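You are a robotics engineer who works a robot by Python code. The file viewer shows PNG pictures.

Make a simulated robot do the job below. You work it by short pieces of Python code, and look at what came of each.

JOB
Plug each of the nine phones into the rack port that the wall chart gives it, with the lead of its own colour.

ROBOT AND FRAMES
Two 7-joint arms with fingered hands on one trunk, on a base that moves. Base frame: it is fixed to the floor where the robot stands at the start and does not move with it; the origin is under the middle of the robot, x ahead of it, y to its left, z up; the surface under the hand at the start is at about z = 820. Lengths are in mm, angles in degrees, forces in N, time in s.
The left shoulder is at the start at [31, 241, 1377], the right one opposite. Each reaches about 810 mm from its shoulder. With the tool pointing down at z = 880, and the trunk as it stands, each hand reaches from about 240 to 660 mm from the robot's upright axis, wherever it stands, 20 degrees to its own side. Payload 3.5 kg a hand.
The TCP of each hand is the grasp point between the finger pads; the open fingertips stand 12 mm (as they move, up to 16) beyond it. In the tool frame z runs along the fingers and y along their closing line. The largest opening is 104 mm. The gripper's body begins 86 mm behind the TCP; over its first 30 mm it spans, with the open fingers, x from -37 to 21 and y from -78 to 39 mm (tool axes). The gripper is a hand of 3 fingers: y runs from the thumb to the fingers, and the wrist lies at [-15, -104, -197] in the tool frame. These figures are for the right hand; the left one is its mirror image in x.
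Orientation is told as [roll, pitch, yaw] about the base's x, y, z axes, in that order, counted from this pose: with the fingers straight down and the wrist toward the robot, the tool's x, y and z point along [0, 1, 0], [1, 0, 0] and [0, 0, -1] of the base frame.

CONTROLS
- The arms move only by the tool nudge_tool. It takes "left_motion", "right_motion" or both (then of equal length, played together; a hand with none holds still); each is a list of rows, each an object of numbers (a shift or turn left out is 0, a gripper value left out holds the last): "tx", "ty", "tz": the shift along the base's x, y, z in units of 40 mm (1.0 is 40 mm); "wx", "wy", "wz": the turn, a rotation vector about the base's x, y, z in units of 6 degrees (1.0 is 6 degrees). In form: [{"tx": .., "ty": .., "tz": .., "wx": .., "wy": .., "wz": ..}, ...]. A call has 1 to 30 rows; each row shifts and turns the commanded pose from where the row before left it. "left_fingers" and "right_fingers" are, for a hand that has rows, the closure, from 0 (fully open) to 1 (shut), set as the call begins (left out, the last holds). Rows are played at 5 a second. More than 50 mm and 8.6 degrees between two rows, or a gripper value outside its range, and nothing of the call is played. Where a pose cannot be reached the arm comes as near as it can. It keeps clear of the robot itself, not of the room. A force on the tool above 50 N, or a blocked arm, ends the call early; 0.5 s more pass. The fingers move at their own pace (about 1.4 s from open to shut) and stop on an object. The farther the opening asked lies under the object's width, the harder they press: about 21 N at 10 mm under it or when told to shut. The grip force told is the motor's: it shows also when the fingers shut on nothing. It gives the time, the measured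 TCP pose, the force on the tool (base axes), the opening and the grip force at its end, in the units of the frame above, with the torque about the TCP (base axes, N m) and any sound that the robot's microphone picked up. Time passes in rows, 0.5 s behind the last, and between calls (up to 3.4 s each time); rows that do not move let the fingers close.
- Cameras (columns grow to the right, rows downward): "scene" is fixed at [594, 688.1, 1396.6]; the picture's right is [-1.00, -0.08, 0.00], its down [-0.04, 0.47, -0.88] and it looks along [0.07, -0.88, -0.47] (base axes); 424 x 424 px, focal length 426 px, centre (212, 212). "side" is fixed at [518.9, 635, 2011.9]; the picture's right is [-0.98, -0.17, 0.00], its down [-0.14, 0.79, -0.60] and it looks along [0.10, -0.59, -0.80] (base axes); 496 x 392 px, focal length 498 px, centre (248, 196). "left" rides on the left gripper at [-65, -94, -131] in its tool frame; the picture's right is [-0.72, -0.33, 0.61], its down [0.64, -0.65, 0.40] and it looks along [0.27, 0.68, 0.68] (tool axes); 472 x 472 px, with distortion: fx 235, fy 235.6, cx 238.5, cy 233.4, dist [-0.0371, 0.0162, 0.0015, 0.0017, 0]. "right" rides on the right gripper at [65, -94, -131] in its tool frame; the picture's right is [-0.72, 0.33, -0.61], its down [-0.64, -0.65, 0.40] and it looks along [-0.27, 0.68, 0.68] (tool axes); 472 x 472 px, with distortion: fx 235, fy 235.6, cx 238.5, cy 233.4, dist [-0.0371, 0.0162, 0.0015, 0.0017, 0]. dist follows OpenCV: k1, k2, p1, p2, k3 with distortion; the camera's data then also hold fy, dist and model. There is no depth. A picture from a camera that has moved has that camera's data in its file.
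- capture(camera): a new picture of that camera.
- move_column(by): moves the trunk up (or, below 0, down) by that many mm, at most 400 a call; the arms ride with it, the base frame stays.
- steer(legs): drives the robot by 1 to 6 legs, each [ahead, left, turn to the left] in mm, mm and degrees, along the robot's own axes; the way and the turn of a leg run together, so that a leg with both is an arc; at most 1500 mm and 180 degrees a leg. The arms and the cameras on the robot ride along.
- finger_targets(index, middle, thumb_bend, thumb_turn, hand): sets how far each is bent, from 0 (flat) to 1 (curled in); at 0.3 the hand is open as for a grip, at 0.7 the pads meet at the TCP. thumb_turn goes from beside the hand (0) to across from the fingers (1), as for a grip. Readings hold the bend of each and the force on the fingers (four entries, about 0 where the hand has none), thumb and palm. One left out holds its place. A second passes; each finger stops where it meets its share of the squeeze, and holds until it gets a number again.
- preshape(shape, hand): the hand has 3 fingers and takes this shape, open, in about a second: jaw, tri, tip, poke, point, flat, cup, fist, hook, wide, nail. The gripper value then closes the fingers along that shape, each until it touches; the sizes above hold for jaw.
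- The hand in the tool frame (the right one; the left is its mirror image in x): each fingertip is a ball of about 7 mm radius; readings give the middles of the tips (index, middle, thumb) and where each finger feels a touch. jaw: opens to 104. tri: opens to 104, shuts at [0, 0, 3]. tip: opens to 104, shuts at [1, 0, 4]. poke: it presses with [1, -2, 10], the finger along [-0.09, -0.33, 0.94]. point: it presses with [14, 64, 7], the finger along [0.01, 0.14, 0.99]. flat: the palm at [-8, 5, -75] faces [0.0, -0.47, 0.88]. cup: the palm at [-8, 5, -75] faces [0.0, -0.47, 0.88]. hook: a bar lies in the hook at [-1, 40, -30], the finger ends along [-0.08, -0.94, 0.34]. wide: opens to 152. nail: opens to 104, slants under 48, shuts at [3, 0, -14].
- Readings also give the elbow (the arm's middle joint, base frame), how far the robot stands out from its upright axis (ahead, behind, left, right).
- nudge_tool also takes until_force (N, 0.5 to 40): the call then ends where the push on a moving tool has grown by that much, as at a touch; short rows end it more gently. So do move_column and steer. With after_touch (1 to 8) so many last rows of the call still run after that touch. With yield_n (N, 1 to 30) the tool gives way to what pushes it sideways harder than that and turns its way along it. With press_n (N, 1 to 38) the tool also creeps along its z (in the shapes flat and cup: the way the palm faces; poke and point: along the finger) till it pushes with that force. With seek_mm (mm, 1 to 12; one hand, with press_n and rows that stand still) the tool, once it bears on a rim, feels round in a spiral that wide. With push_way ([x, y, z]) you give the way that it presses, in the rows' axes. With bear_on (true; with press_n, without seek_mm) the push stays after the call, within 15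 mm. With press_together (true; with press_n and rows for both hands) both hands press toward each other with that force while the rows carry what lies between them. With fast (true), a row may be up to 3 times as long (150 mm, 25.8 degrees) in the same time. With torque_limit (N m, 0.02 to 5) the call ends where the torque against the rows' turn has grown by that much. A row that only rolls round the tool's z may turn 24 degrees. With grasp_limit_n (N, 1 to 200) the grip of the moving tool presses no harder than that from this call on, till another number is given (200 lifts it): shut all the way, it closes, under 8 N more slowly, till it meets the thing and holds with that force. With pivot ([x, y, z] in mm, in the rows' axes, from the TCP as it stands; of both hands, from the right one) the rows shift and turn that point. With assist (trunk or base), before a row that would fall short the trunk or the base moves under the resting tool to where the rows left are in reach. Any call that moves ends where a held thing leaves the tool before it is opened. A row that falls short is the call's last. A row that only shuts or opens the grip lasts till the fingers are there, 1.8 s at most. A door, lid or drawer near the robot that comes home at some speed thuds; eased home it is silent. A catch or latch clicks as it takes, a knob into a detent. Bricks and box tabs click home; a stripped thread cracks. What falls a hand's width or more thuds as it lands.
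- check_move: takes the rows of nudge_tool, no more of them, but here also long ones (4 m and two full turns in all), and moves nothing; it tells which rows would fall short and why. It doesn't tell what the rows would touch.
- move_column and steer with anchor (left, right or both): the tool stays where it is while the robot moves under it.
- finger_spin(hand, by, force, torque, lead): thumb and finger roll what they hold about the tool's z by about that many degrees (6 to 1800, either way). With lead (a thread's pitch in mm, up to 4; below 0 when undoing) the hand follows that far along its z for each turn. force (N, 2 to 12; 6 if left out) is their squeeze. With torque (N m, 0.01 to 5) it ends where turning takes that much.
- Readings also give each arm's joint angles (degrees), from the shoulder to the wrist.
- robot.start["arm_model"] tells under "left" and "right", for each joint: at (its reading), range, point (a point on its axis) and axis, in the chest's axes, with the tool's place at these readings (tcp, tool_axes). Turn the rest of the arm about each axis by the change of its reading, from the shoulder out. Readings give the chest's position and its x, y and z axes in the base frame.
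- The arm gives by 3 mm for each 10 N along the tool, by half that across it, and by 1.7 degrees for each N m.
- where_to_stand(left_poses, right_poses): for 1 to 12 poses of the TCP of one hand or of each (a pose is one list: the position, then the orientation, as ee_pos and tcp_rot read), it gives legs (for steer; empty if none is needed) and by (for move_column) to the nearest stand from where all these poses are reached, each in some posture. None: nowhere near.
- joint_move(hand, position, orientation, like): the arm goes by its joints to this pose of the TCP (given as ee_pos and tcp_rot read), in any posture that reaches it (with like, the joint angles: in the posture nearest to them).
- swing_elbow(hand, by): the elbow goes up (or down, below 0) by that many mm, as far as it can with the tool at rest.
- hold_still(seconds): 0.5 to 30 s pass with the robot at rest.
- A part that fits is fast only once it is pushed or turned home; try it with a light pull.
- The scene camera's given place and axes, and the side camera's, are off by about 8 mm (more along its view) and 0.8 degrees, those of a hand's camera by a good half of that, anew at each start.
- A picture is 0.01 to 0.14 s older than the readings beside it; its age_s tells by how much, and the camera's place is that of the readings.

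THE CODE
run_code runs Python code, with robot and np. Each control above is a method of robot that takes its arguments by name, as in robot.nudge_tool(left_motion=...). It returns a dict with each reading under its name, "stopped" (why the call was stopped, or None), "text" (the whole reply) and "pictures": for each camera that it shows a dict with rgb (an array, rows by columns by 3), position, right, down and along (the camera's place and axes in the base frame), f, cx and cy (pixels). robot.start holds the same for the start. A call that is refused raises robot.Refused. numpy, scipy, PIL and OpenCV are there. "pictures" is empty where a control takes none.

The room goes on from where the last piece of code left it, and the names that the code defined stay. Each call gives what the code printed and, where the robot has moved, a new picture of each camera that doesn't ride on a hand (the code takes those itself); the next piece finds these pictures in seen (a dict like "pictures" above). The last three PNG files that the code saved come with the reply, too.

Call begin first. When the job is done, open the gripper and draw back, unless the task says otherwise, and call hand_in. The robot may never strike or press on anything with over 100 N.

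Request:
begin()

```text
The code runs in /workdir/runs/start0.
clock: 0.0
left_ee_pos: [391.2, 122.2, 1112.0]
left_tcp_rot: [0.0, 0.0, 0.0]
left_wrist_force: [-0.4, 0.2, -0.5]
left_torque: [0.02, -0.02, -0.01]
left_grip_width: 103.5
left_gripper_force: 0.0
left_shape: jaw
left_bend: [0.3, 0.3, 0.3, 0.97]
left_finger forces: [0.0, 0.1, 0.0, 0.1, 0.0, 0.0]
left_fingertips: [[-5.8, 57.9, 2.6], [10.7, 59.3, 3.5], [-0.2, -58.7, 1.7]]
left_joint angles: [19.2, 4.9, -27.0, 133.4, -5.1, -113.6, 25.0]
left_elbow: [147.0, 253.1, 1098.1]
right_ee_pos: [418.5, -279.8, 1201.0]
right_tcp_rot: [0.0, 0.0, 0.0]
right_wrist_force: [0.1, 0.2, -0.6]
right_torque: [-0.02, 0.01, 0.0]
right_grip_width: 103.5
right_gripper_force: 0.0
right_shape: jaw
right_bend: [0.3, 0.3, 0.3, 0.97]
right_finger forces: [0.0, 0.0, 0.1, 0.1, 0.0, 0.1]
right_fingertips: [[6.4, 58.3, 2.6], [-11.4, 59.6, 3.9], [-0.2, -59.4, 1.6]]
right_joint angles: [33.0, 34.9, -6.6, 132.0, 37.7, -114.9, 30.0]
right_elbow: [184.7, -410.6, 1176.6]
trunk travel left (down, up): [-472.0, 282.0]
robot x, y, heading: [2.0, -3.6, 0.0]
stands out: [495.0, 240.0, 321.0, 483.0]
chest position: [11.9, -0.9, 1378.1]
chest axes: [[0.9995, 0.0, -0.0312], [0.0, 1.0, 0.0], [0.0312, 0.0, 0.9995]]
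at 0 s; pictures: scene, side
```

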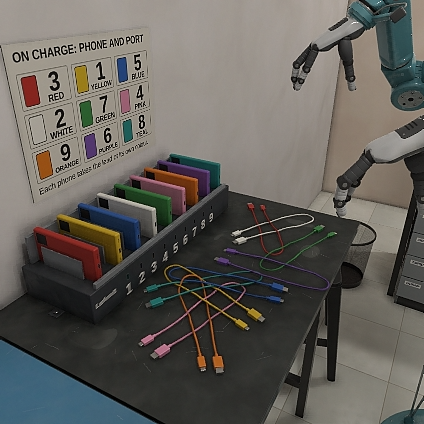

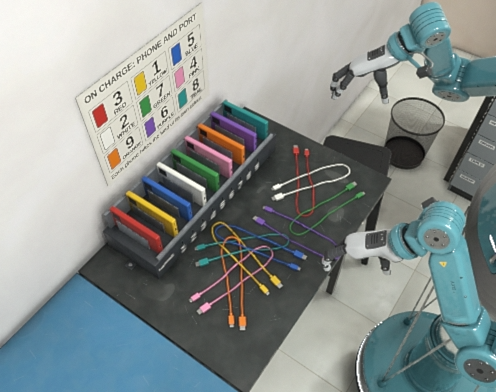

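```python
import numpy as np, cv2, time, json
from PIL import Image
print(robot.start.keys())
print(robot.start['text'][:200] if 'text' in robot.start else '')
for k,v in robot.start['pictures'].items():
    print(k, {a:b for a,b in v.items() if a!='rgb'})
print(robot.start['arm_model'])
def save(name, rgb, s=2):
    im=Image.fromarray(np.asarray(rgb).astype(np.uint8))
    im=im.resize((int(im.width*s),int(im.height*s)),Image.LANCZOS)
    im.save(name)
save('side.png',robot.start['pictures']['side']['rgb'],3)
r=robot.capture(camera='left'); print(r.keys()); print(r['text'])
L=r['pictures']['left']; print({a:b for a,b in L.items() if a!='rgb'})
save('l.png',L['rgb'])
r=robot.capture(camera='right'); R=r['pictures']['right']
save('r.png',R['rgb'])
```

```text
dict_keys(['stopped', 'text', 'clock', 'left_ee_pos', 'left_tcp_rot', 'left_wrist_force', 'left_torque', 'left_grip_width', 'left_gripper_force', 'left_shape', 'left_bend', 'left_finger forces', 'left_fingertips', 'left_joint angles', 'left_elbow', 'right_ee_pos', 'right_tcp_rot', 'right_wrist_force', 'right_torque', 'right_grip_width', 'right_gripper_force', 'right_shape', 'right_bend', 'right_finger forces', 'right_fingertips', 'right_joint angles', 'right_elbow', 'trunk travel left (down, up)', 'robot x, y, heading', 'stands out', 'chest position', 'chest axes', 'pictures', 'arm_model'])
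clock: 0.0
left_ee_pos: [391.2, 122.2, 1112.0]
left_tcp_rot: [0.0, 0.0, 0.0]
left_wrist_force: [-0.4, 0.2, -0.5]
left_torque: [0.02, -0.02, -0.01]
left_grip_width: 103.5
left_gripper_force: 0.0
left_s
scene {'position': array([ 594. ,  688.1, 1396.6]), 'right': array([-0.9972, -0.0754,  0.    ]), 'down': array([-0.0353,  0.4666, -0.8837]), 'along': array([ 0.0666, -0.8812, -0.468 ]), 'f': 426.2, 'cx': 212.0, 'cy': 212.0, 'age_s': 0.034}
right {'position': array([ 325.3, -214.6, 1333.3]), 'right': array([ 0.3261, -0.7184,  0.6144]), 'down': array([-0.6515, -0.6417, -0.4046]), 'along': array([ 0.6849, -0.2683, -0.6775]), 'f': 235.0, 'cx': 238.5, 'cy': 233.4, 'fy': 235.6, 'dist': array([-0.0371,  0.0162,  0.0015,  0.0017,  0.    ]), 'model': 'radial', 'age_s': 0.026}
left {'position': array([ 297.4,   57.7, 1242.5]), 'right': array([-0.3257, -0.721 , -0.6116]), 'down': array([-0.6525,  0.6395, -0.4065]), 'along': array([ 0.6842,  0.2667, -0.6788]), 'f': 235.0, 'cx': 238.5, 'cy': 233.4, 'fy': 235.6, 'dist': array([-0.0371,  0.0162,  0.0015,  0.0017,  0.    ]), 'model': 'radial', 'age_s': 0.023}
side {'position': array([ 518.9,  635. , 2011.9]), 'right': array([-0.9849, -0.1728,  0.    ]), 'down': array([-0.1388,  0.791 , -0.5959]), 'along': array([ 0.103 , -0.5869, -0.803 ]), 'f': 497.9, 'cx': 248.0, 'cy': 196.0, 'age_s': 0.046}
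{'left': {'at': [19.15, 4.89, -27.01, 133.38, -5.09, -113.61, 25.01], 'range': [[-66.0, 170.0], [-23.0, 147.0], [-147.0, 147.0], [2.0, 144.0], [-164.0, 164.0], [-115.0, 115.0], [-172.0, 172.0]], 'point': [[20.0, 173.5, 0.0], [20.0, 240.5, 0.0], [49.6, 248.2, -85.2], [143.1, 253.2, -276.5], [202.1, 211.5, -217.0], [277.2, 138.2, -59.4], [311.6, 138.2, -102.3]], 'axis': [[0.0, -1.0, 0.0], [0.9447, 0.0, 0.3281], [-0.3269, -0.0852, 0.9412], [-0.4042, -0.8876, -0.2207], [-0.3964, 0.3874, -0.8323], [-0.3295, -0.9062, -0.2649], [-0.6264, -0.0001, 0.7795]], 'slides': [False, False, False, False, False, False, False], 'tcp': [387.7, 123.1, -253.3], 'tool_axes': [[-0.0001, 1.0, 0.0001], [0.9995, 0.0001, 0.0312], [0.0312, 0.0001, -0.9995]]}, 'right': {'at': [32.97, 34.92, -6.64, 131.97, 37.66, -114.95, 30.0], 'range': [[-66.0, 170.0], [-23.0, 147.0], [-147.0, 147.0], [2.0, 144.0], [-164.0, 164.0], [-115.0, 115.0], [-172.0, 172.0]], 'point': [[20.0, -173.5, 0.0], [20.0, -240.5, 0.0], [60.4, -292.3, -62.2], [179.6, -410.5, -193.5], [236.8, -380.5, -125.8], [302.6, -294.7, 29.6], [337.1, -294.7, -13.3]], 'axis': [[0.0, -1.0, 0.0], [-0.8389, 0.0, -0.5442], [0.4462, -0.5725, -0.6879], [-0.2125, -0.8144, 0.5399], [0.3478, 0.4533, 0.8207], [0.3897, -0.866, 0.3132], [0.6265, 0.0, -0.7795]], 'slides': [False, False, False, False, False, False, False], 'tcp': [413.2, -279.6, -164.3], 'tool_axes': [[0.0, 1.0, 0.0], [0.9995, 0.0, 0.0312], [0.0312, 0.0, -0.9995]]}}
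dict_keys(['stopped', 'text', 'taken', 'pictures'])
taken
{'position': array([ 297.4,   57.7, 1242.5]), 'right': array([-0.3257, -0.721 , -0.6116]), 'down': array([-0.6525,  0.6395, -0.4065]), 'along': array([ 0.6842,  0.2667, -0.6788]), 'f': 235.0, 'cx': 238.5, 'cy': 233.4, 'fy': 235.6, 'dist': array([-0.0371,  0.0162,  0.0015,  0.0017,  0.    ]), 'model': 'radial', 'age_s': 0.023}
at 0 s; pictures: side.png, l.png, r.png
```

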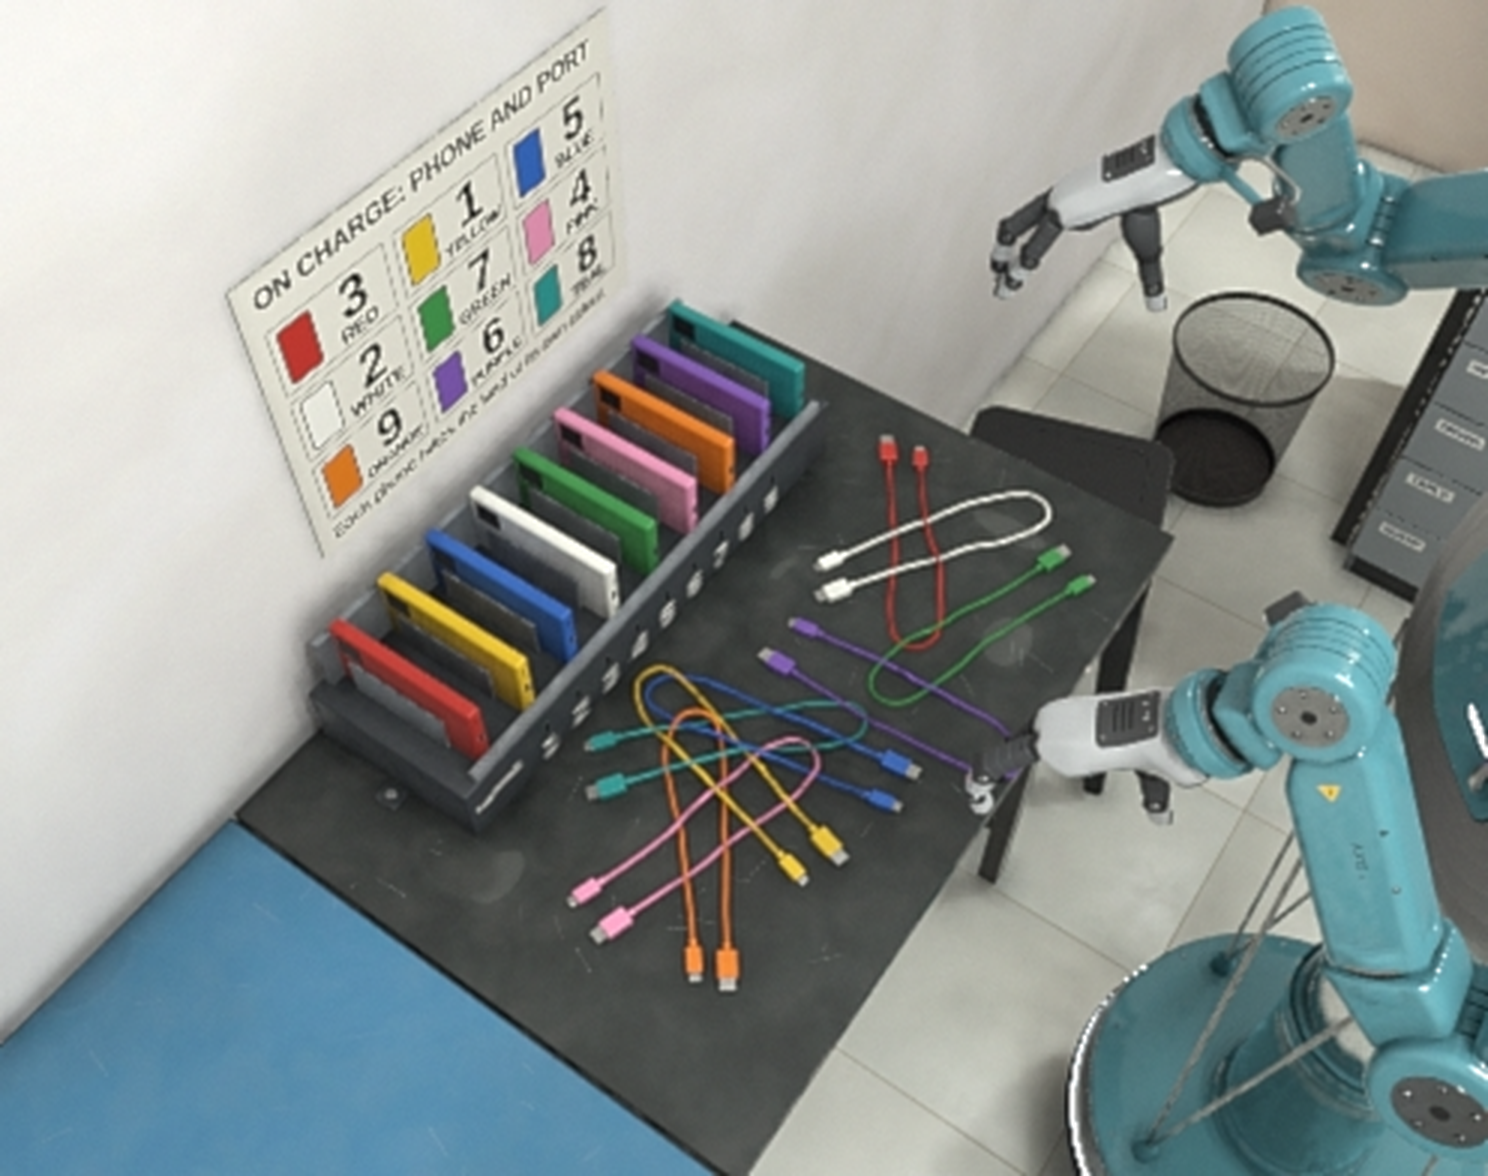

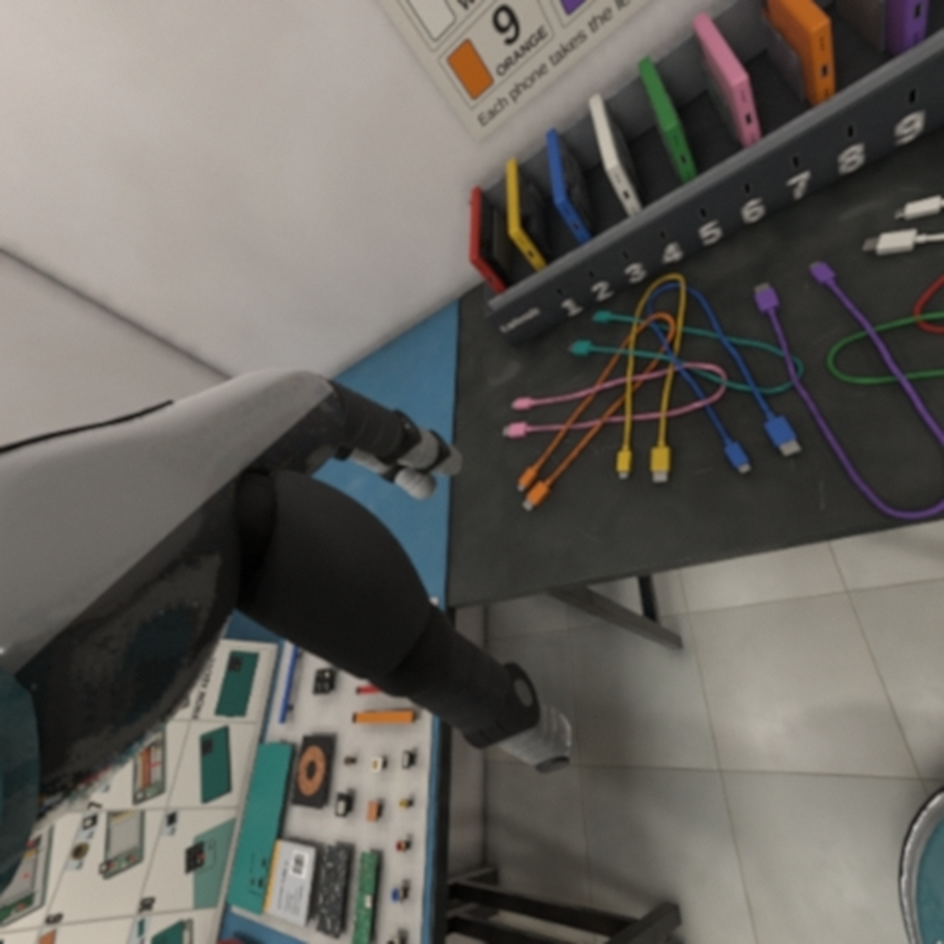

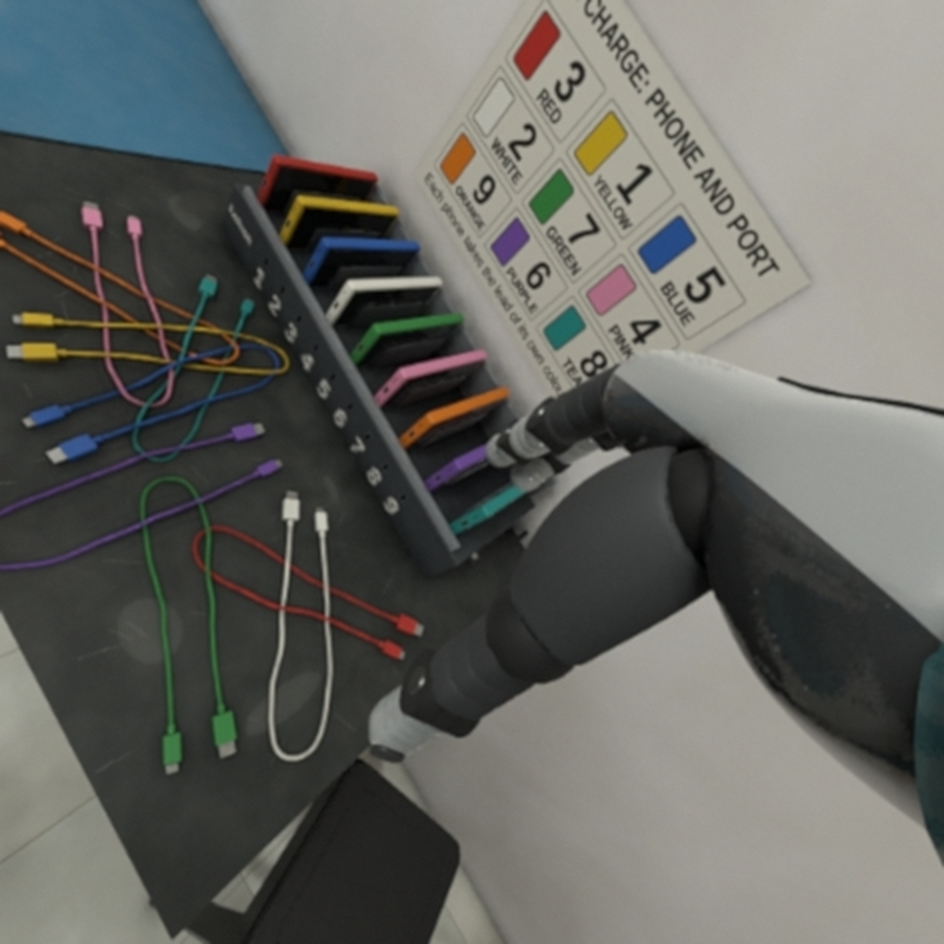

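```python
lib = r'''
import numpy as np, cv2, time, pickle
from PIL import Image, ImageDraw
from scipy.spatial.transform import Rotation as Rot
np.set_printoptions(precision=2,suppress=True,linewidth=150)
R0=np.array([[0,1,0],[1,0,0],[0,0,-1.]]).T
def rpy2R(rpy): return Rot.from_euler('xyz',rpy,degrees=True).as_matrix()@R0
def R2rpy(R): return Rot.from_matrix(R@R0.T).as_euler('xyz',degrees=True)
def unit(v):
    v=np.array(v,float); return v/np.linalg.norm(v)
def camR(c):
    M=np.array([c['right'],c['down'],c['along']],float)
    u,s,vt=np.linalg.svd(M); return u@vt
def proj(c,P):
    P=np.asarray(P,float); q=(P-np.asarray(c['position']))@camR(c).T
    x=q[...,0]/q[...,2]; y=q[...,1]/q[...,2]
    if 'dist' in c:
        k1,k2,p1,p2,k3=c['dist']; r2=x*x+y*y; f=1+k1*r2+k2*r2*r2
        x,y=x*f+2*p1*x*y+p2*(r2+2*x*x), y*f+p1*(r2+2*y*y)+2*p2*x*y
    return np.stack([c['cx']+c['f']*x,c['cy']+c.get('fy',c['f'])*y],-1)
def ray(c,uv):
    uv=np.asarray(uv,float)
    xd=(uv[...,0]-c['cx'])/c['f']; yd=(uv[...,1]-c['cy'])/c.get('fy',c['f'])
    x,y=xd,yd
    if 'dist' in c:
        k1,k2,p1,p2,k3=c['dist']
        for i in range(12):
            r2=x*x+y*y; f=1+k1*r2+k2*r2*r2
            x,y=(xd-(2*p1*x*y+p2*(r2+2*x*x)))/f,(yd-(p1*(r2+2*y*y)+2*p2*x*y))/f
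    d=np.stack([x,y,np.ones_like(x)],-1)@camR(c)
    return d/np.linalg.norm(d,axis=-1,keepdims=True)
def onplane(c,uv,p0,n):
    d=ray(c,uv); o=np.asarray(c['position'],float); n=np.asarray(n,float)
    t=((np.asarray(p0)-o)@n)/(d@n)
    return o+d*np.asarray(t)[...,None]
def onz(c,uv,z): return onplane(c,uv,[0,0,z],[0,0,1])
def tri(obs):
    A=np.zeros((3,3)); b=np.zeros(3)
    for c,uv in obs:
        d=ray(c,uv); M=np.eye(3)-np.outer(d,d); A+=M; b+=M@np.asarray(c['position'])
    P=np.linalg.solve(A,b)
    return P,[np.round(proj(c,P)-np.array(uv),1) for c,uv in obs]
def save(name, rgb, s=2, gamma=1.0):
    a=np.asarray(rgb).astype(float)
    a=255*(np.clip(a,0,255)/255)**gamma
    im=Image.fromarray(a.astype(np.uint8))
    if s!=1: im=im.resize((int(im.width*s),int(im.height*s)),Image.LANCZOS)
    im.save(name)
def rect(c,o,u,v,ur,vr,s):
    """picture of plane o+a*u+b*v; a to the right, b upward"""
    a=np.arange(ur[0],ur[1],1/s); b=np.arange(vr[1],vr[0],-1/s)
    A,B=np.meshgrid(a,b)
    P=np.asarray(o,float)+A[...,None]*np.asarray(u,float)+B[...,None]*np.asarray(v,float)
    uv=proj(c,P).astype(np.float32)
    q=(P-np.asarray(c['position']))@camR(c).T
    bad=(q[...,2]<1)|(np.hypot(q[...,0],q[...,1])>1.7*q[...,2])
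    uv[bad]=-10
    return cv2.remap(np.ascontiguousarray(c['rgb']),uv[...,0],uv[...,1],cv2.INTER_CUBIC)
def grid(img,ur,vr,s,step,gamma=1.0,lines=True):
    a=255*(img.astype(float)/255)**gamma
    im=Image.fromarray(a.astype(np.uint8)).convert('RGBA'); ov=Image.new('RGBA',im.size,(0,0,0,0)); d=ImageDraw.Draw(ov)
    for a in np.arange(np.ceil(ur[0]/step)*step,ur[1],step):
        x=(a-ur[0])*s; d.line([x,0,x,im.height if lines else 8],fill=(255,255,0,70 if lines else 255)); d.text((x+2,2),'%g'%a,fill=(255,255,0,255))
    for b in np.arange(np.ceil(vr[0]/step)*step,vr[1],step):
        y=(vr[1]-b)*s; d.line([0,y,im.width if lines else 8,y],fill=(255,255,0,70 if lines else 255)); d.text((2,y+1),'%g'%b,fill=(255,255,0,255))
    return np.array(Image.alpha_composite(im,ov).convert('RGB'))
def crop(c,u0,v0,u1,v1,s=6,gamma=1.0,step=10):
    a=np.arange(u0,u1,1/s,dtype=np.float32); b=np.arange(v0,v1,1/s,dtype=np.float32)
    A,B=np.meshgrid(a,b)
    img=cv2.remap(np.ascontiguousarray(c['rgb']),A,B,cv2.INTER_CUBIC)
    img=(255*(img/255.)**gamma).astype(np.uint8)
    im=Image.fromarray(img); d=ImageDraw.Draw(im)
    for x in range(int(np.ceil(u0/step)*step),int(u1),step):
        d.line([(x-u0)*s,0,(x-u0)*s,6],fill=(255,255,0)); d.text(((x-u0)*s+2,6),str(x),fill=(255,255,0))
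    for y in range(int(np.ceil(v0/step)*step),int(v1),step):
        d.line([0,(y-v0)*s,6,(y-v0)*s],fill=(255,255,0)); d.text((8,(y-v0)*s-5),str(y),fill=(255,255,0))
    return np.array(im)
'''
open('lib.py','w').write(lib); exec(lib)
S0=robot.start['pictures']
for n,c in [('l',L),('r',R),('s',S0['side'])]:
    ur=(-500,500); vr=(200,1100)
    save('top_%s.png'%n,grid(rect(c,[0,0,822],[0,-1,0],[1,0,0],ur,vr,1.1),ur,vr,1.1,100,0.8),1)
```

```text
at 0 s; pictures: top_l.png, top_r.png, top_s.png
```

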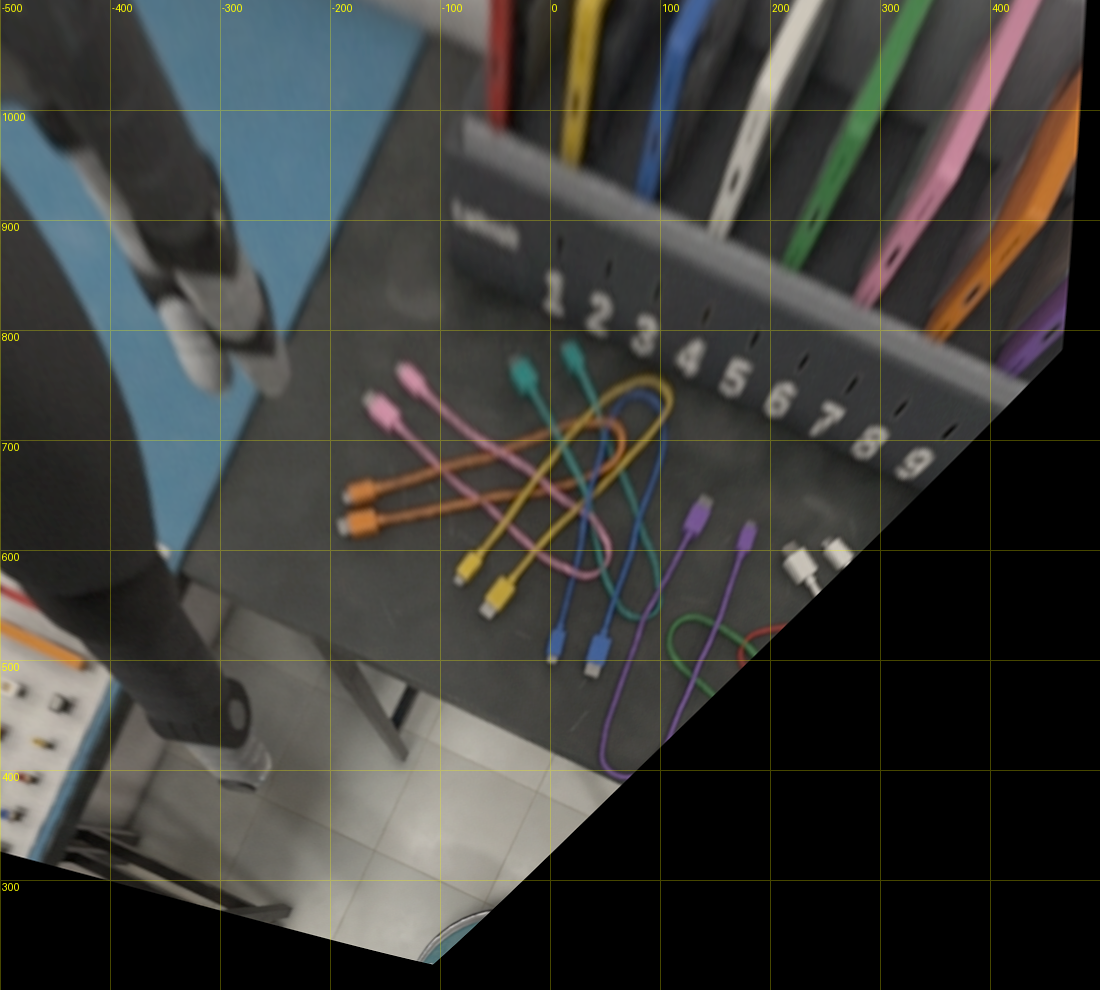

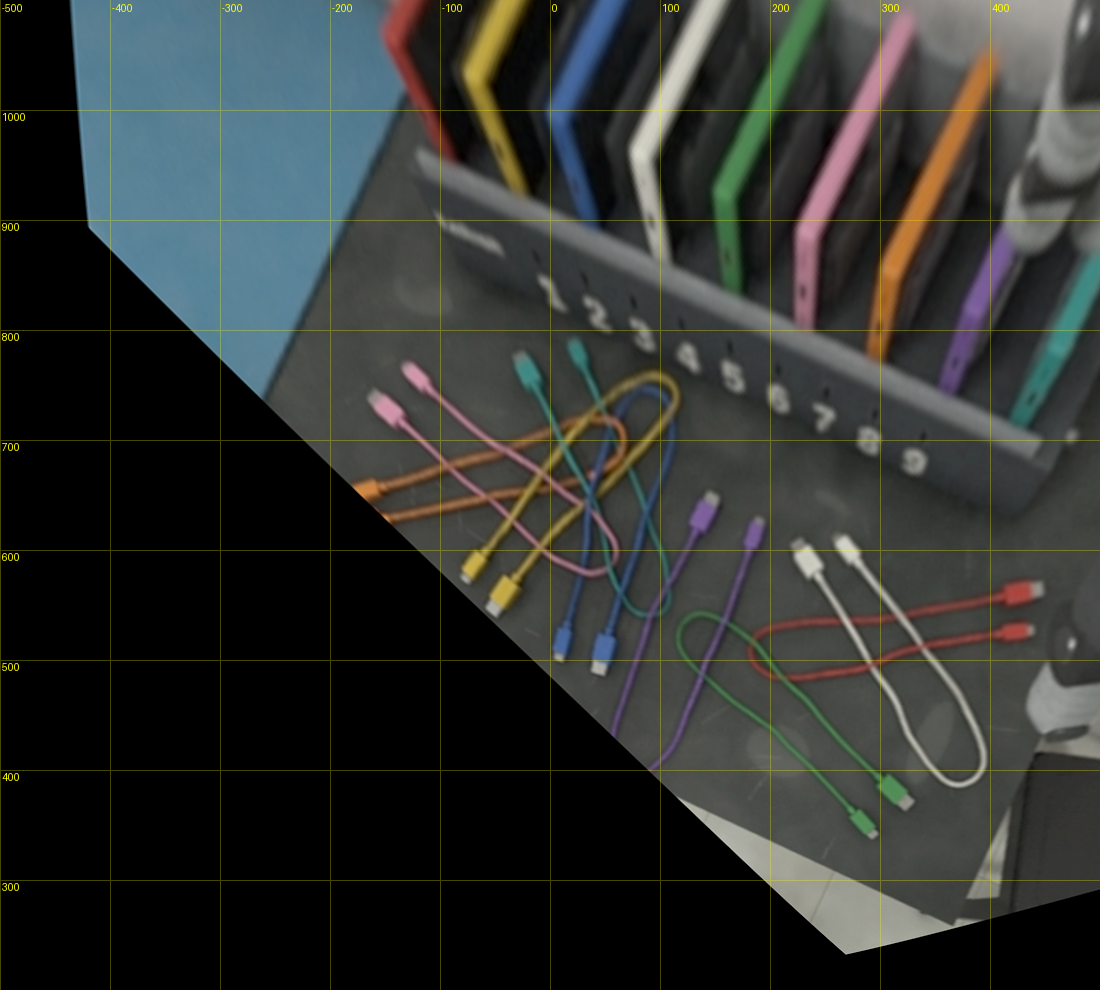

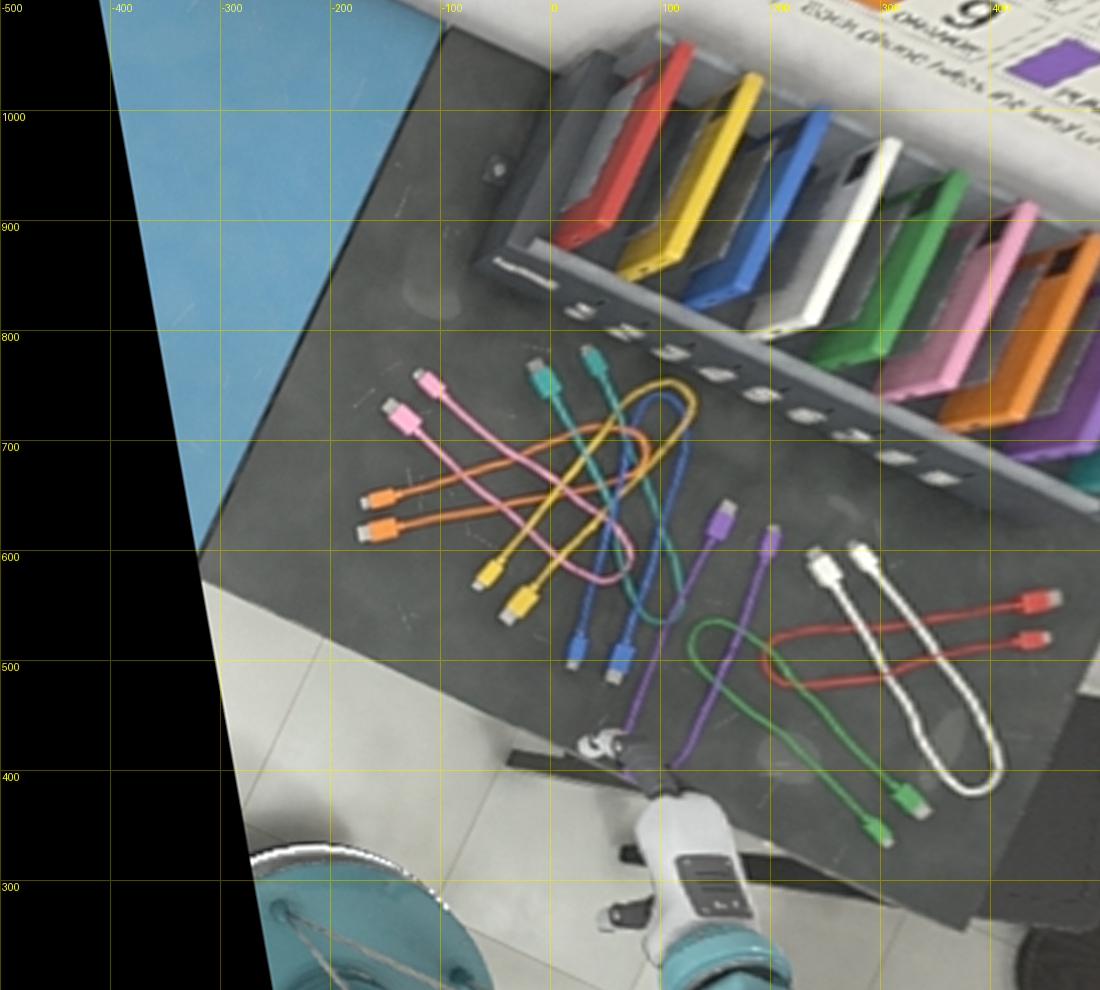

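```python
save('a.png',crop(L,230,0,472,180,5,0.6),1)
save('b.png',crop(R,100,70,270,300,5,0.6),1)
save('c.png',crop(S0['scene'],10,140,240,330,5,0.6),1)
```

```text
at 0 s; pictures: a.png, b.png, c.png
```

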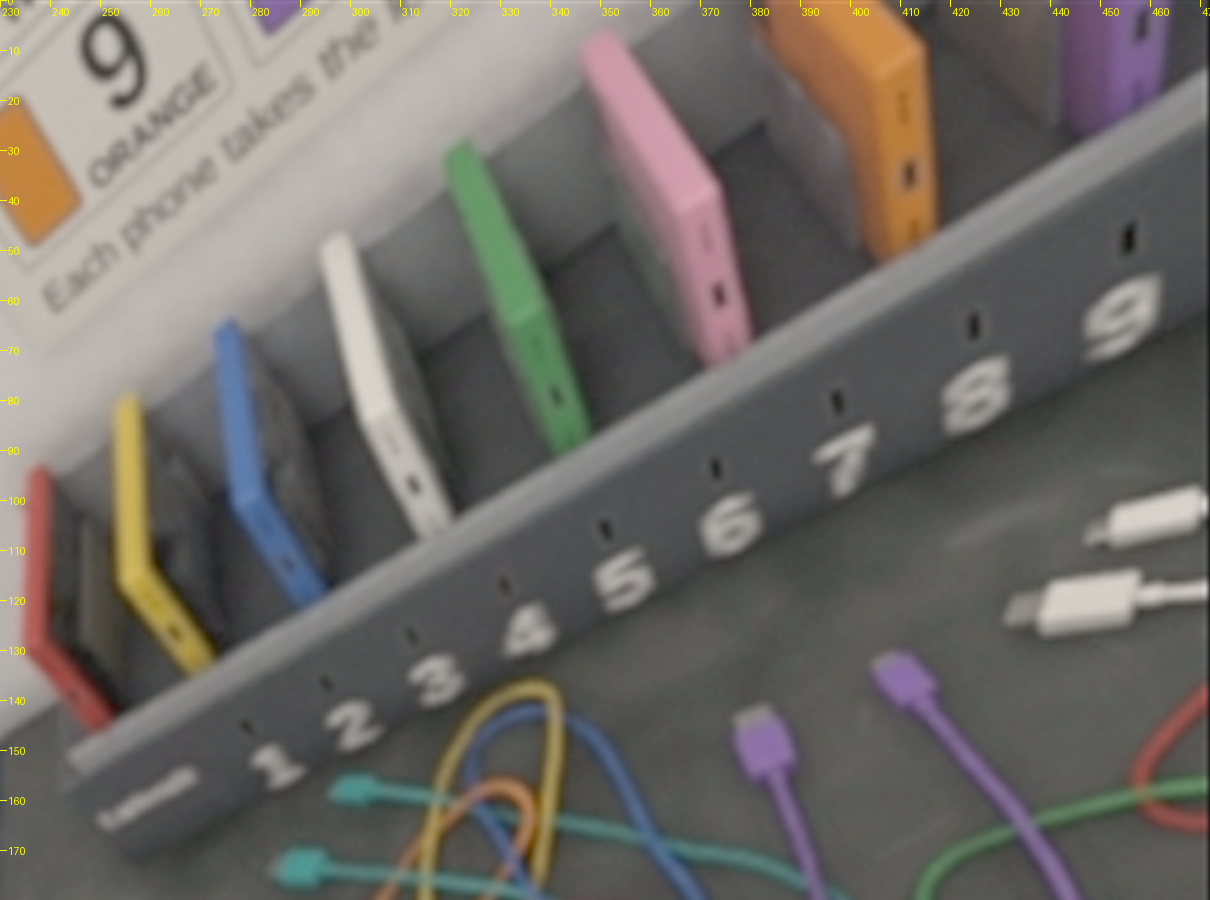

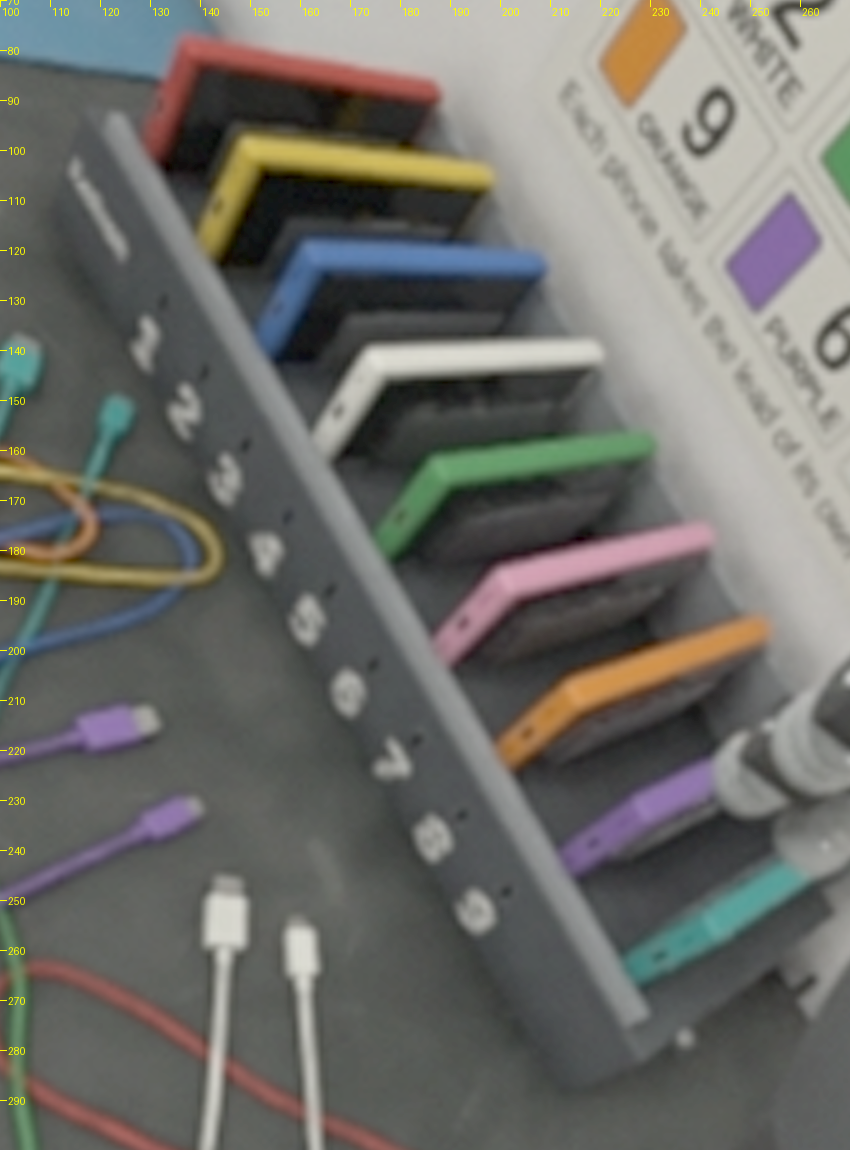

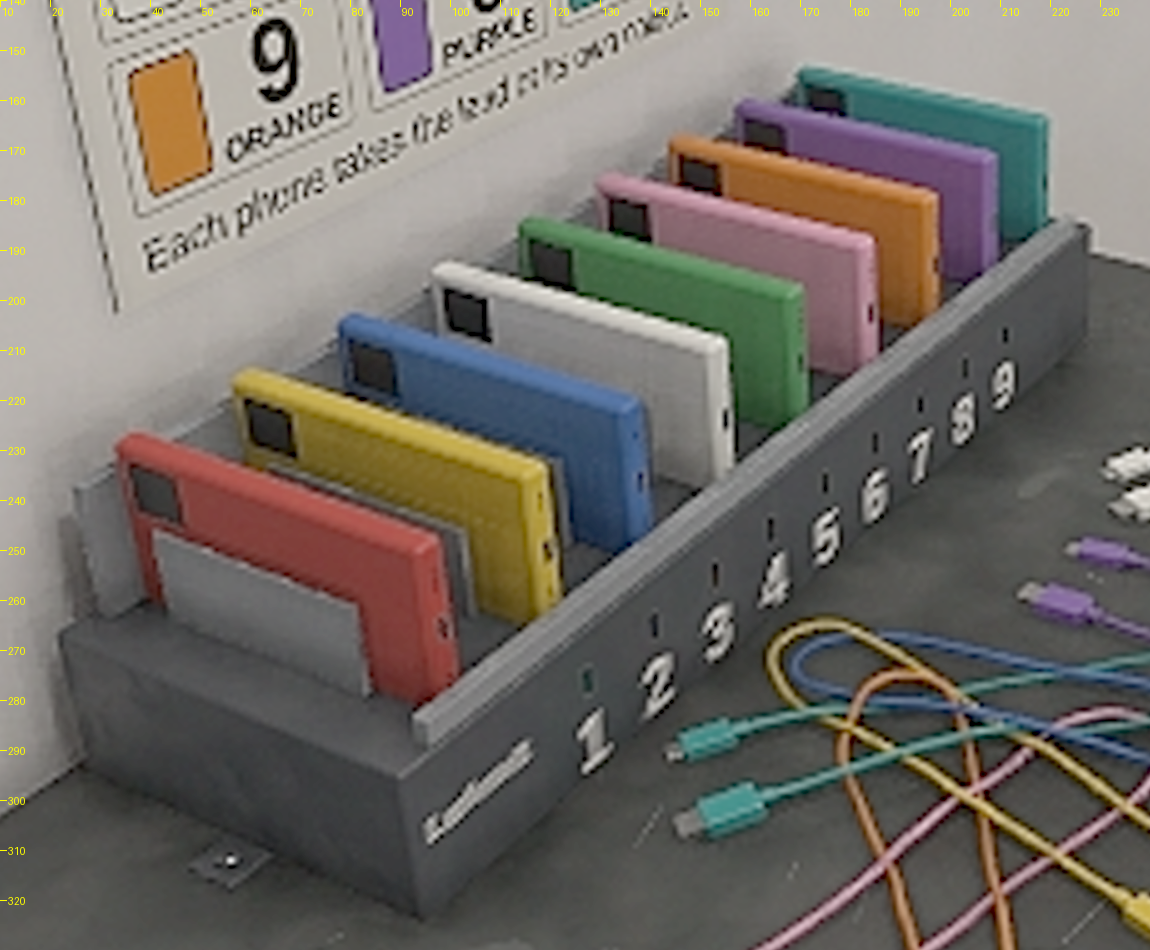

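```python
def pl(x,y): return (230+x/5,y/5)
def pr(x,y): return (100+x/5,70+y/5)
def ps(x,y): return (10+x/5,140+y/5)
pL=[(246,726),(326,683),(411,636),(505,584),(605,528),(716,468),(838,401),(973,326),(1129,238)]
pR=[(163,300),(204,371),(245,444),(287,517),(331,590),(374,664),(417,740),(462,816),(507,891)]
pS=[(588,680),(654,626),(715,575),(770,529),(825,483),(876,441),(920,404),(964,368),(1005,335)]
for i in range(9):
    print(i+1,*tri([(L,pl(*pL[i])),(R,pr(*pR[i])),(S0['scene'],ps(*pS[i]))]))
hL=[(73,696),(176,633),(289,563),(414,486),(557,396),(719,295),(909,175),(1142,25)]
hR=[(160,104),(218,206),(278,308),(339,411),(400,516),(464,622),(529,732),(594,843),(659,955)]
hS=[(444,628),(548,548),(641,481),(725,418),(800,361),(871,313),(936,267),(992,224)]
for i in range(8):
    print('ph',i+1,*tri([(L,pl(*hL[i])),(R,pr(*hR[i])),(S0['scene'],ps(*hS[i]))]))
```

```text
1 [818.75  -5.37 868.87] [array([ 0.3, -1.9]), array([-0.5, -0.6]), array([0.5, 1.8])]
2 [800.34 -45.41 868.27] [array([ 0.3, -2.2]), array([-0.5, -0.5]), array([0.5, 1.9])]
3 [781.88 -85.51 867.89] [array([ 0.6, -2.4]), array([-0.4, -0.7]), array([0.6, 2.1])]
4 [ 764.2  -126.02  866.87] [array([ 0.5, -2.5]), array([-0.2, -0.7]), array([0.7, 2.1])]
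5 [ 745.17 -166.22  867.74] [array([ 0.7, -3. ]), array([-0.4, -0.7]), array([0.6, 2.1])]
6 [ 726.01 -206.2   868.02] [array([ 0.9, -3.6]), array([-0.5, -0.6]), array([0.6, 2.2])]
7 [ 708.47 -246.81  866.55] [array([ 0.9, -3.7]), array([-0.2, -0.6]), array([0.8, 2.3])]
8 [ 690.06 -287.22  866.24] [array([ 1.3, -4.3]), array([-0.2, -0.6]), array([0.7, 2.3])]
9 [ 671.71 -327.47  865.96] [array([ 1.3, -4.7]), array([-0.3, -0.4]), array([0.7, 2.1])]
ph 1 [854.67  48.39 930.75] [array([ 0.2, -2. ]), array([-0.8, -0.6]), array([0.3, 1.9])]
ph 2 [829.21  -6.83 930.41] [array([ 0.2, -2.4]), array([-0.5, -0.7]), array([0.7, 2.4])]
ph 3 [804.53 -61.46 929.57] [array([ 0.2, -2.7]), array([-0.5, -0.6]), array([0.6, 2.3])]
ph 4 [ 779.49 -115.86  929.54] [array([ 0.4, -3.3]), array([-0.5, -0.7]), array([0.6, 2.5])]
ph 5 [ 754.56 -170.66  929.46] [array([ 0.3, -3.5]), array([-0.1, -0.6]), array([0.8, 2.6])]
ph 6 [ 729.48 -225.17  928.83] [array([ 0.6, -3.9]), array([-0.4, -0.4]), array([0.5, 2.1])]
ph 7 [ 704.05 -280.32  928.38] [array([ 1.2, -4.6]), array([-0.5, -0.4]), array([0.3, 2. ])]
ph 8 [ 679.63 -335.95  927.39] [array([ 1.7, -5.5]), array([-0.2, -0.4]), array([0.5, 2.2])]
at 0 s; pictures: none, as the robot has not moved
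```

```python
r=robot.steer(legs=[[0,0,-24.5],[70,158,0]])
print(r['text'])
```

```text
clock: 3.1
left_ee_pos: [534.4, 67.4, 1111.5]
left_tcp_rot: [0.0, 0.0, -24.2]
left_wrist_force: [-0.7, 0.1, 0.2]
left_torque: [0.03, -0.02, 0.0]
left_grip_width: 103.5
left_gripper_force: 0.0
left_shape: jaw
left_bend: [0.3, 0.3, 0.3, 0.97]
left_finger forces: [0.0, 0.0, 0.0, 0.0, 0.0, 0.0]
left_fingertips: [[-5.8, 57.9, 2.6], [10.7, 59.3, 3.5], [-0.2, -58.7, 1.7]]
left_joint angles: [19.1, 4.9, -27.0, 133.4, -5.1, -113.6, 25.0]
left_elbow: [365.3, 285.8, 1096.4]
right_ee_pos: [396.0, -311.4, 1200.7]
right_tcp_rot: [0.0, 0.0, -24.3]
right_wrist_force: [-0.8, -0.1, -0.8]
right_torque: [0.02, 0.0, -0.01]
right_grip_width: 103.5
right_gripper_force: 0.1
right_shape: jaw
right_bend: [0.3, 0.3, 0.3, 0.97]
right_finger forces: [0.0, 0.1, 0.0, 0.0, 0.0, 0.0]
right_fingertips: [[6.4, 58.3, 2.6], [-11.4, 59.6, 3.9], [-0.2, -59.4, 1.6]]
right_joint angles: [33.0, 34.9, -6.6, 132.0, 37.7, -114.9, 30.0]
right_elbow: [130.6, -333.8, 1177.5]
trunk travel left (down, up): [-472.0, 282.0]
robot x, y, heading: [129.5, 115.5, -24.1]
stands out: [496.0, 240.0, 321.0, 482.0]
chest position: [138.4, 110.9, 1377.2]
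chest axes: [[0.9115, -0.41, -0.0316], [0.4102, 0.912, -0.0006], [0.0291, -0.0124, 0.9995]]
at 3 s; pictures: scene, side
```

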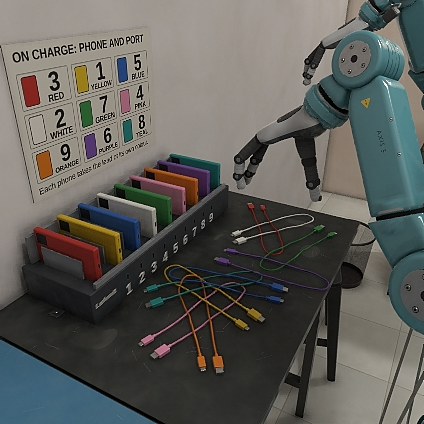

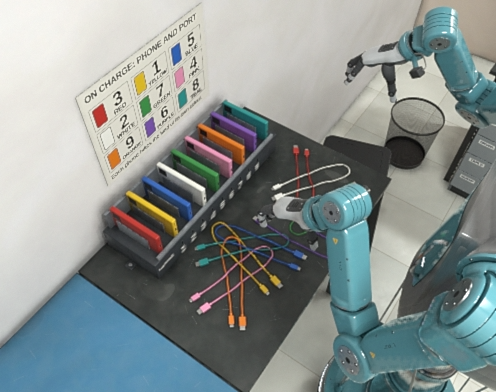

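```python
lib2 = r'''
from scipy.optimize import least_squares
WA=-24.53; WO=np.array([745.2,-166.2,0]); WR=Rot.from_euler('z',WA,degrees=True).as_matrix()
def b2w(p): return (np.asarray(p,float)-WO)@WR
def w2b(p): return np.asarray(p,float)@WR.T+WO
def vb2w(v): return np.asarray(v,float)@WR
def vw2b(v): return np.asarray(v,float)@WR.T
def camW(c):
    c=dict(c); c['position']=b2w(c['position'])
    for k in ('right','down','along'): c[k]=vb2w(c[k])
    return c
ST={}
def upd(r):
    for k,v in r.items():
        if k!='pictures': ST[k]=v
    return r
def pose(h): return b2w(ST[h+'_ee_pos']), WR.T@rpy2R(ST[h+'_tcp_rot'])
def force(h): return vb2w(ST[h+'_wrist_force'])
def torque(h): return vb2w(ST[h+'_torque'])
def chest(): 
    M=np.array(ST['chest axes']).T; u,s,vt=np.linalg.svd(M)
    return b2w(ST['chest position']), WR.T@(u@vt)
def RV(ax,deg): return Rot.from_rotvec(unit(ax)*np.radians(deg)).as_matrix()
def ang(Ra,Rb): return np.degrees(np.linalg.norm(Rot.from_matrix(Ra@Rb.T).as_rotvec()))
def Ryz(y,z):
    z=unit(z); y=np.array(y,float); y=unit(y-z*(y@z)); return np.array([np.cross(y,z),y,z]).T
AM={}
for h in ('left','right'):
    m=robot.start['arm_model'][h]
    u,s,vt=np.linalg.svd(np.array(m['tool_axes']).T)
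    AM[h]=dict(at=np.array(m['at']),rng=np.array(m['range']),pt=np.array(m['point']),ax=np.array([unit(a) for a in m['axis']]),tcp=np.array(m['tcp']),R=u@vt)
def rod(a,t):
    K=np.array([[0,-a[2],a[1]],[a[2],0,-a[0]],[-a[1],a[0],0]]); return np.eye(3)+np.sin(t)*K+(1-np.cos(t))*K@K
def fk(h,q,ch=None,full=False):
    m=AM[h]; p,R=chest() if ch is None else ch
    p=np.array(p,float); pts=[];axs=[]
    for i in range(7):
        pts.append(p+R@m['pt'][i]); axs.append(R@m['ax'][i])
        Ri=rod(m['ax'][i],np.radians(q[i]-m['at'][i]))
        p=p+R@(m['pt'][i]-Ri@m['pt'][i]); R=R@Ri
    if full: return p+R@m['tcp'],R@m['R'],np.array(pts),np.array(axs)
    return p+R@m['tcp'],R@m['R']
def ik(h,p,R,q0,ch=None,it=60,margin=2,center=0.0):
    m=AM[h]; ch=chest() if ch is None else ch; q=np.array(q0,float); lo=m['rng'][:,0]+margin; hi=m['rng'][:,1]-margin
    q=np.clip(q,lo,hi); mid=(lo+hi)/2; half=(hi-lo)/2
    for k in range(it):
        pp,RR,pts,axs=fk(h,q,ch,True)
        e=np.r_[(p-pp)/200,Rot.from_matrix(R@RR.T).as_rotvec()]
        if np.linalg.norm(e)<1e-3 and (center==0 or k>it*0.7): break
        J=np.vstack([np.cross(axs,pp-pts).T/200,axs.T])
        act=np.ones(7,bool)
        for _ in range(3):
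            Ja=J*act; Ji=Ja.T@np.linalg.inv(Ja@Ja.T+2e-3*np.eye(6))
            dq=Ji@e
            if center and k<it*0.7:
                u=(q-mid)/half; g=-center*u**5*act
                dq=dq+(np.eye(7)-Ji@Ja)@g
            dq=np.degrees(dq); 
            bad=((q>=hi-1e-6)&(dq>0))|((q<=lo+1e-6)&(dq<0))
            if not (bad&act).any(): break
            act&=~bad
        mx=np.abs(dq).max()
        if mx>20: dq*=20/mx
        q=np.clip(q+dq,lo,hi)
    pp,RR=fk(h,q,ch)
    return q,np.linalg.norm(p-pp),ang(R,RR)
def jmargin(h,q): 
    r=AM[h]['rng']; return np.minimum(q-r[:,0],r[:,1]-q).min()
def qnow(h): return np.array(ST[h+'_joint angles'])
def show(h=None):
    for h in ([h] if h else ['left','right']):
        p,R=pose(h)
        print(h,'p',p.round(1),'y',R[:,1],'z',R[:,2],'F',force(h).round(1),'w',ST[h+'_grip_width'],'gf',ST[h+'_gripper_force'],'q',qnow(h).round(0))
    if ST.get('stopped'): print('STOPPED',ST['stopped'])
def mkrows(p0,R0_,p1,R1,step=30,astep=7,n=None):
    d=vw2b(p1-p0); w=vw2b(np.degrees(Rot.from_matrix(R1@R0_.T).as_rotvec()))
    if n is None: n=int(max(1,np.ceil(np.linalg.norm(d)/step),np.ceil(np.linalg.norm(w)/astep)))
    d=d/n/40; w=w/n/6
    return [dict(tx=float(d[0]),ty=float(d[1]),tz=float(d[2]),wx=float(w[0]),wy=float(w[1]),wz=float(w[2])) for i in range(n)]
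def nudge(h,rows,fingers=None,**kw):
    a={h+'_motion':rows}
    if fingers is not None: a[h+'_fingers']=float(fingers)
    r=robot.nudge_tool(**a,**kw); upd(r); return r
def cap(n):
    r=robot.capture(camera=n); c=camW(r['pictures'][n]); c['name']=n
    if n in('left','right'): c['hp'],c['hR']=pose(n)
    return c
'''
open('lib2.py','w').write(lib2); exec(lib2)
upd(r)
for h in ('left','right'):
    p,Rr=fk(h,qnow(h)); print(p-pose(h)[0],ang(Rr,pose(h)[1]))
show(); print(chest())
r=robot.preshape(shape='tip',hand='right'); upd(r); print(r['right_fingertips'],r['right_bend'])
r=robot.preshape(shape='nail',hand='left'); upd(r); print(r['left_fingertips'],r['left_bend'])
for f in (0.5,0.7,0.8,0.9,1.0):
    r=robot.nudge_tool(left_motion=[{}]*3,right_motion=[{}]*3,left_fingers=f,right_fingers=f); upd(r)
    print(f,'R',r['right_grip_width'],r['right_fingertips'],r['right_bend'],'\n    L',r['left_grip_width'],r['left_fingertips'],r['left_bend'])
print(r['pictures'].keys())
a=cap('left');b=cap('right')
save('l.png',a['rgb']);save('r.png',b['rgb'])
```

```text
[ 0.33  0.28 -0.01] 0.04890171168209044
[-0.18  0.02 -0.13] 0.15352023148535754
left p [-288.8  125.  1111.5] y [1.   0.01 0.  ] z [ 0.  0. -1.] F [-0.7 -0.2  0.2] w 103.5 gf 0.0 q [  19.    5.  -27.  133.   -5. -114.   25.]
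right p [-257.4 -277.1 1200.7] y [1. 0. 0.] z [ 0.  0. -1.] F [-0.7 -0.4 -0.8] w 103.5 gf 0.1 q [  33.   35.   -7.  132.   38. -115.   30.]
(array([-667.08,    0.17, 1377.2 ]), array([[ 1.  , -0.01,  0.03],
       [ 0.01,  1.  ,  0.  ],
       [-0.03, -0.  ,  1.  ]]))
[[0.4, 57.9, 2.4], [-9.9, -3.1, -44.1], [-0.2, -59.4, 1.6]] [0.31, 0.92, 0.3, 0.97]
[[-0.1, 58.1, 2.6], [9.4, -2.7, -45.0], [-0.2, -58.7, 1.7]] [0.31, 0.92, 0.3, 0.97]
0.5 R 51.0 [[-0.5, 32.9, 3.1], [-8.9, -4.6, -46.9], [0.6, -33.2, 3.6]] [0.5, 0.93, 0.5, 1.0] 
    L 51.5 [[-0.1, 32.5, -11.0], [9.3, -3.6, -47.8], [-0.7, -34.0, -12.0]] [0.56, 0.93, 0.38, 1.0]
0.7 R 30.5 [[0.3, 22.4, 3.9], [-8.9, -4.6, -46.9], [-0.7, -23.7, 2.7]] [0.58, 0.93, 0.59, 1.0] 
    L 30.7 [[-1.3, 23.2, -12.7], [9.3, -3.6, -47.8], [-2.6, -23.0, -15.0]] [0.7, 0.93, 0.5, 1.0]
0.8 R 21.3 [[-0.2, 18.6, 4.5], [-8.9, -4.6, -46.9], [0.0, -17.8, 3.2]] [0.61, 0.93, 0.62, 1.0] 
    L 20.3 [[-3.3, 17.2, -14.7], [9.3, -3.6, -47.8], [-2.1, -17.9, -14.5]] [0.72, 0.93, 0.5, 1.0]
0.9 R 11.5 [[1.2, 10.4, 2.9], [-8.9, -4.6, -46.9], [-0.1, -11.5, 2.0]] [0.68, 0.93, 0.66, 1.0] 
    L 9.9 [[-2.7, 11.9, -14.5], [9.3, -3.6, -47.8], [-2.3, -12.6, -15.1]] [0.74, 0.93, 0.5, 1.0]
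1.0 R 0.0 [[2.0, 5.5, 4.1], [-9.2, -4.4, -52.6], [-1.5, -1.4, 1.9]] [0.7, 0.97, 0.7, 1.0] 
    L 0.0 [[-3.4, 2.8, -13.9], [8.9, -3.4, -50.8], [-2.3, -7.4, -14.8]] [0.77, 0.96, 0.51, 1.0]
dict_keys([])
at 13 s; pictures: scene, side, l.png, r.png
```

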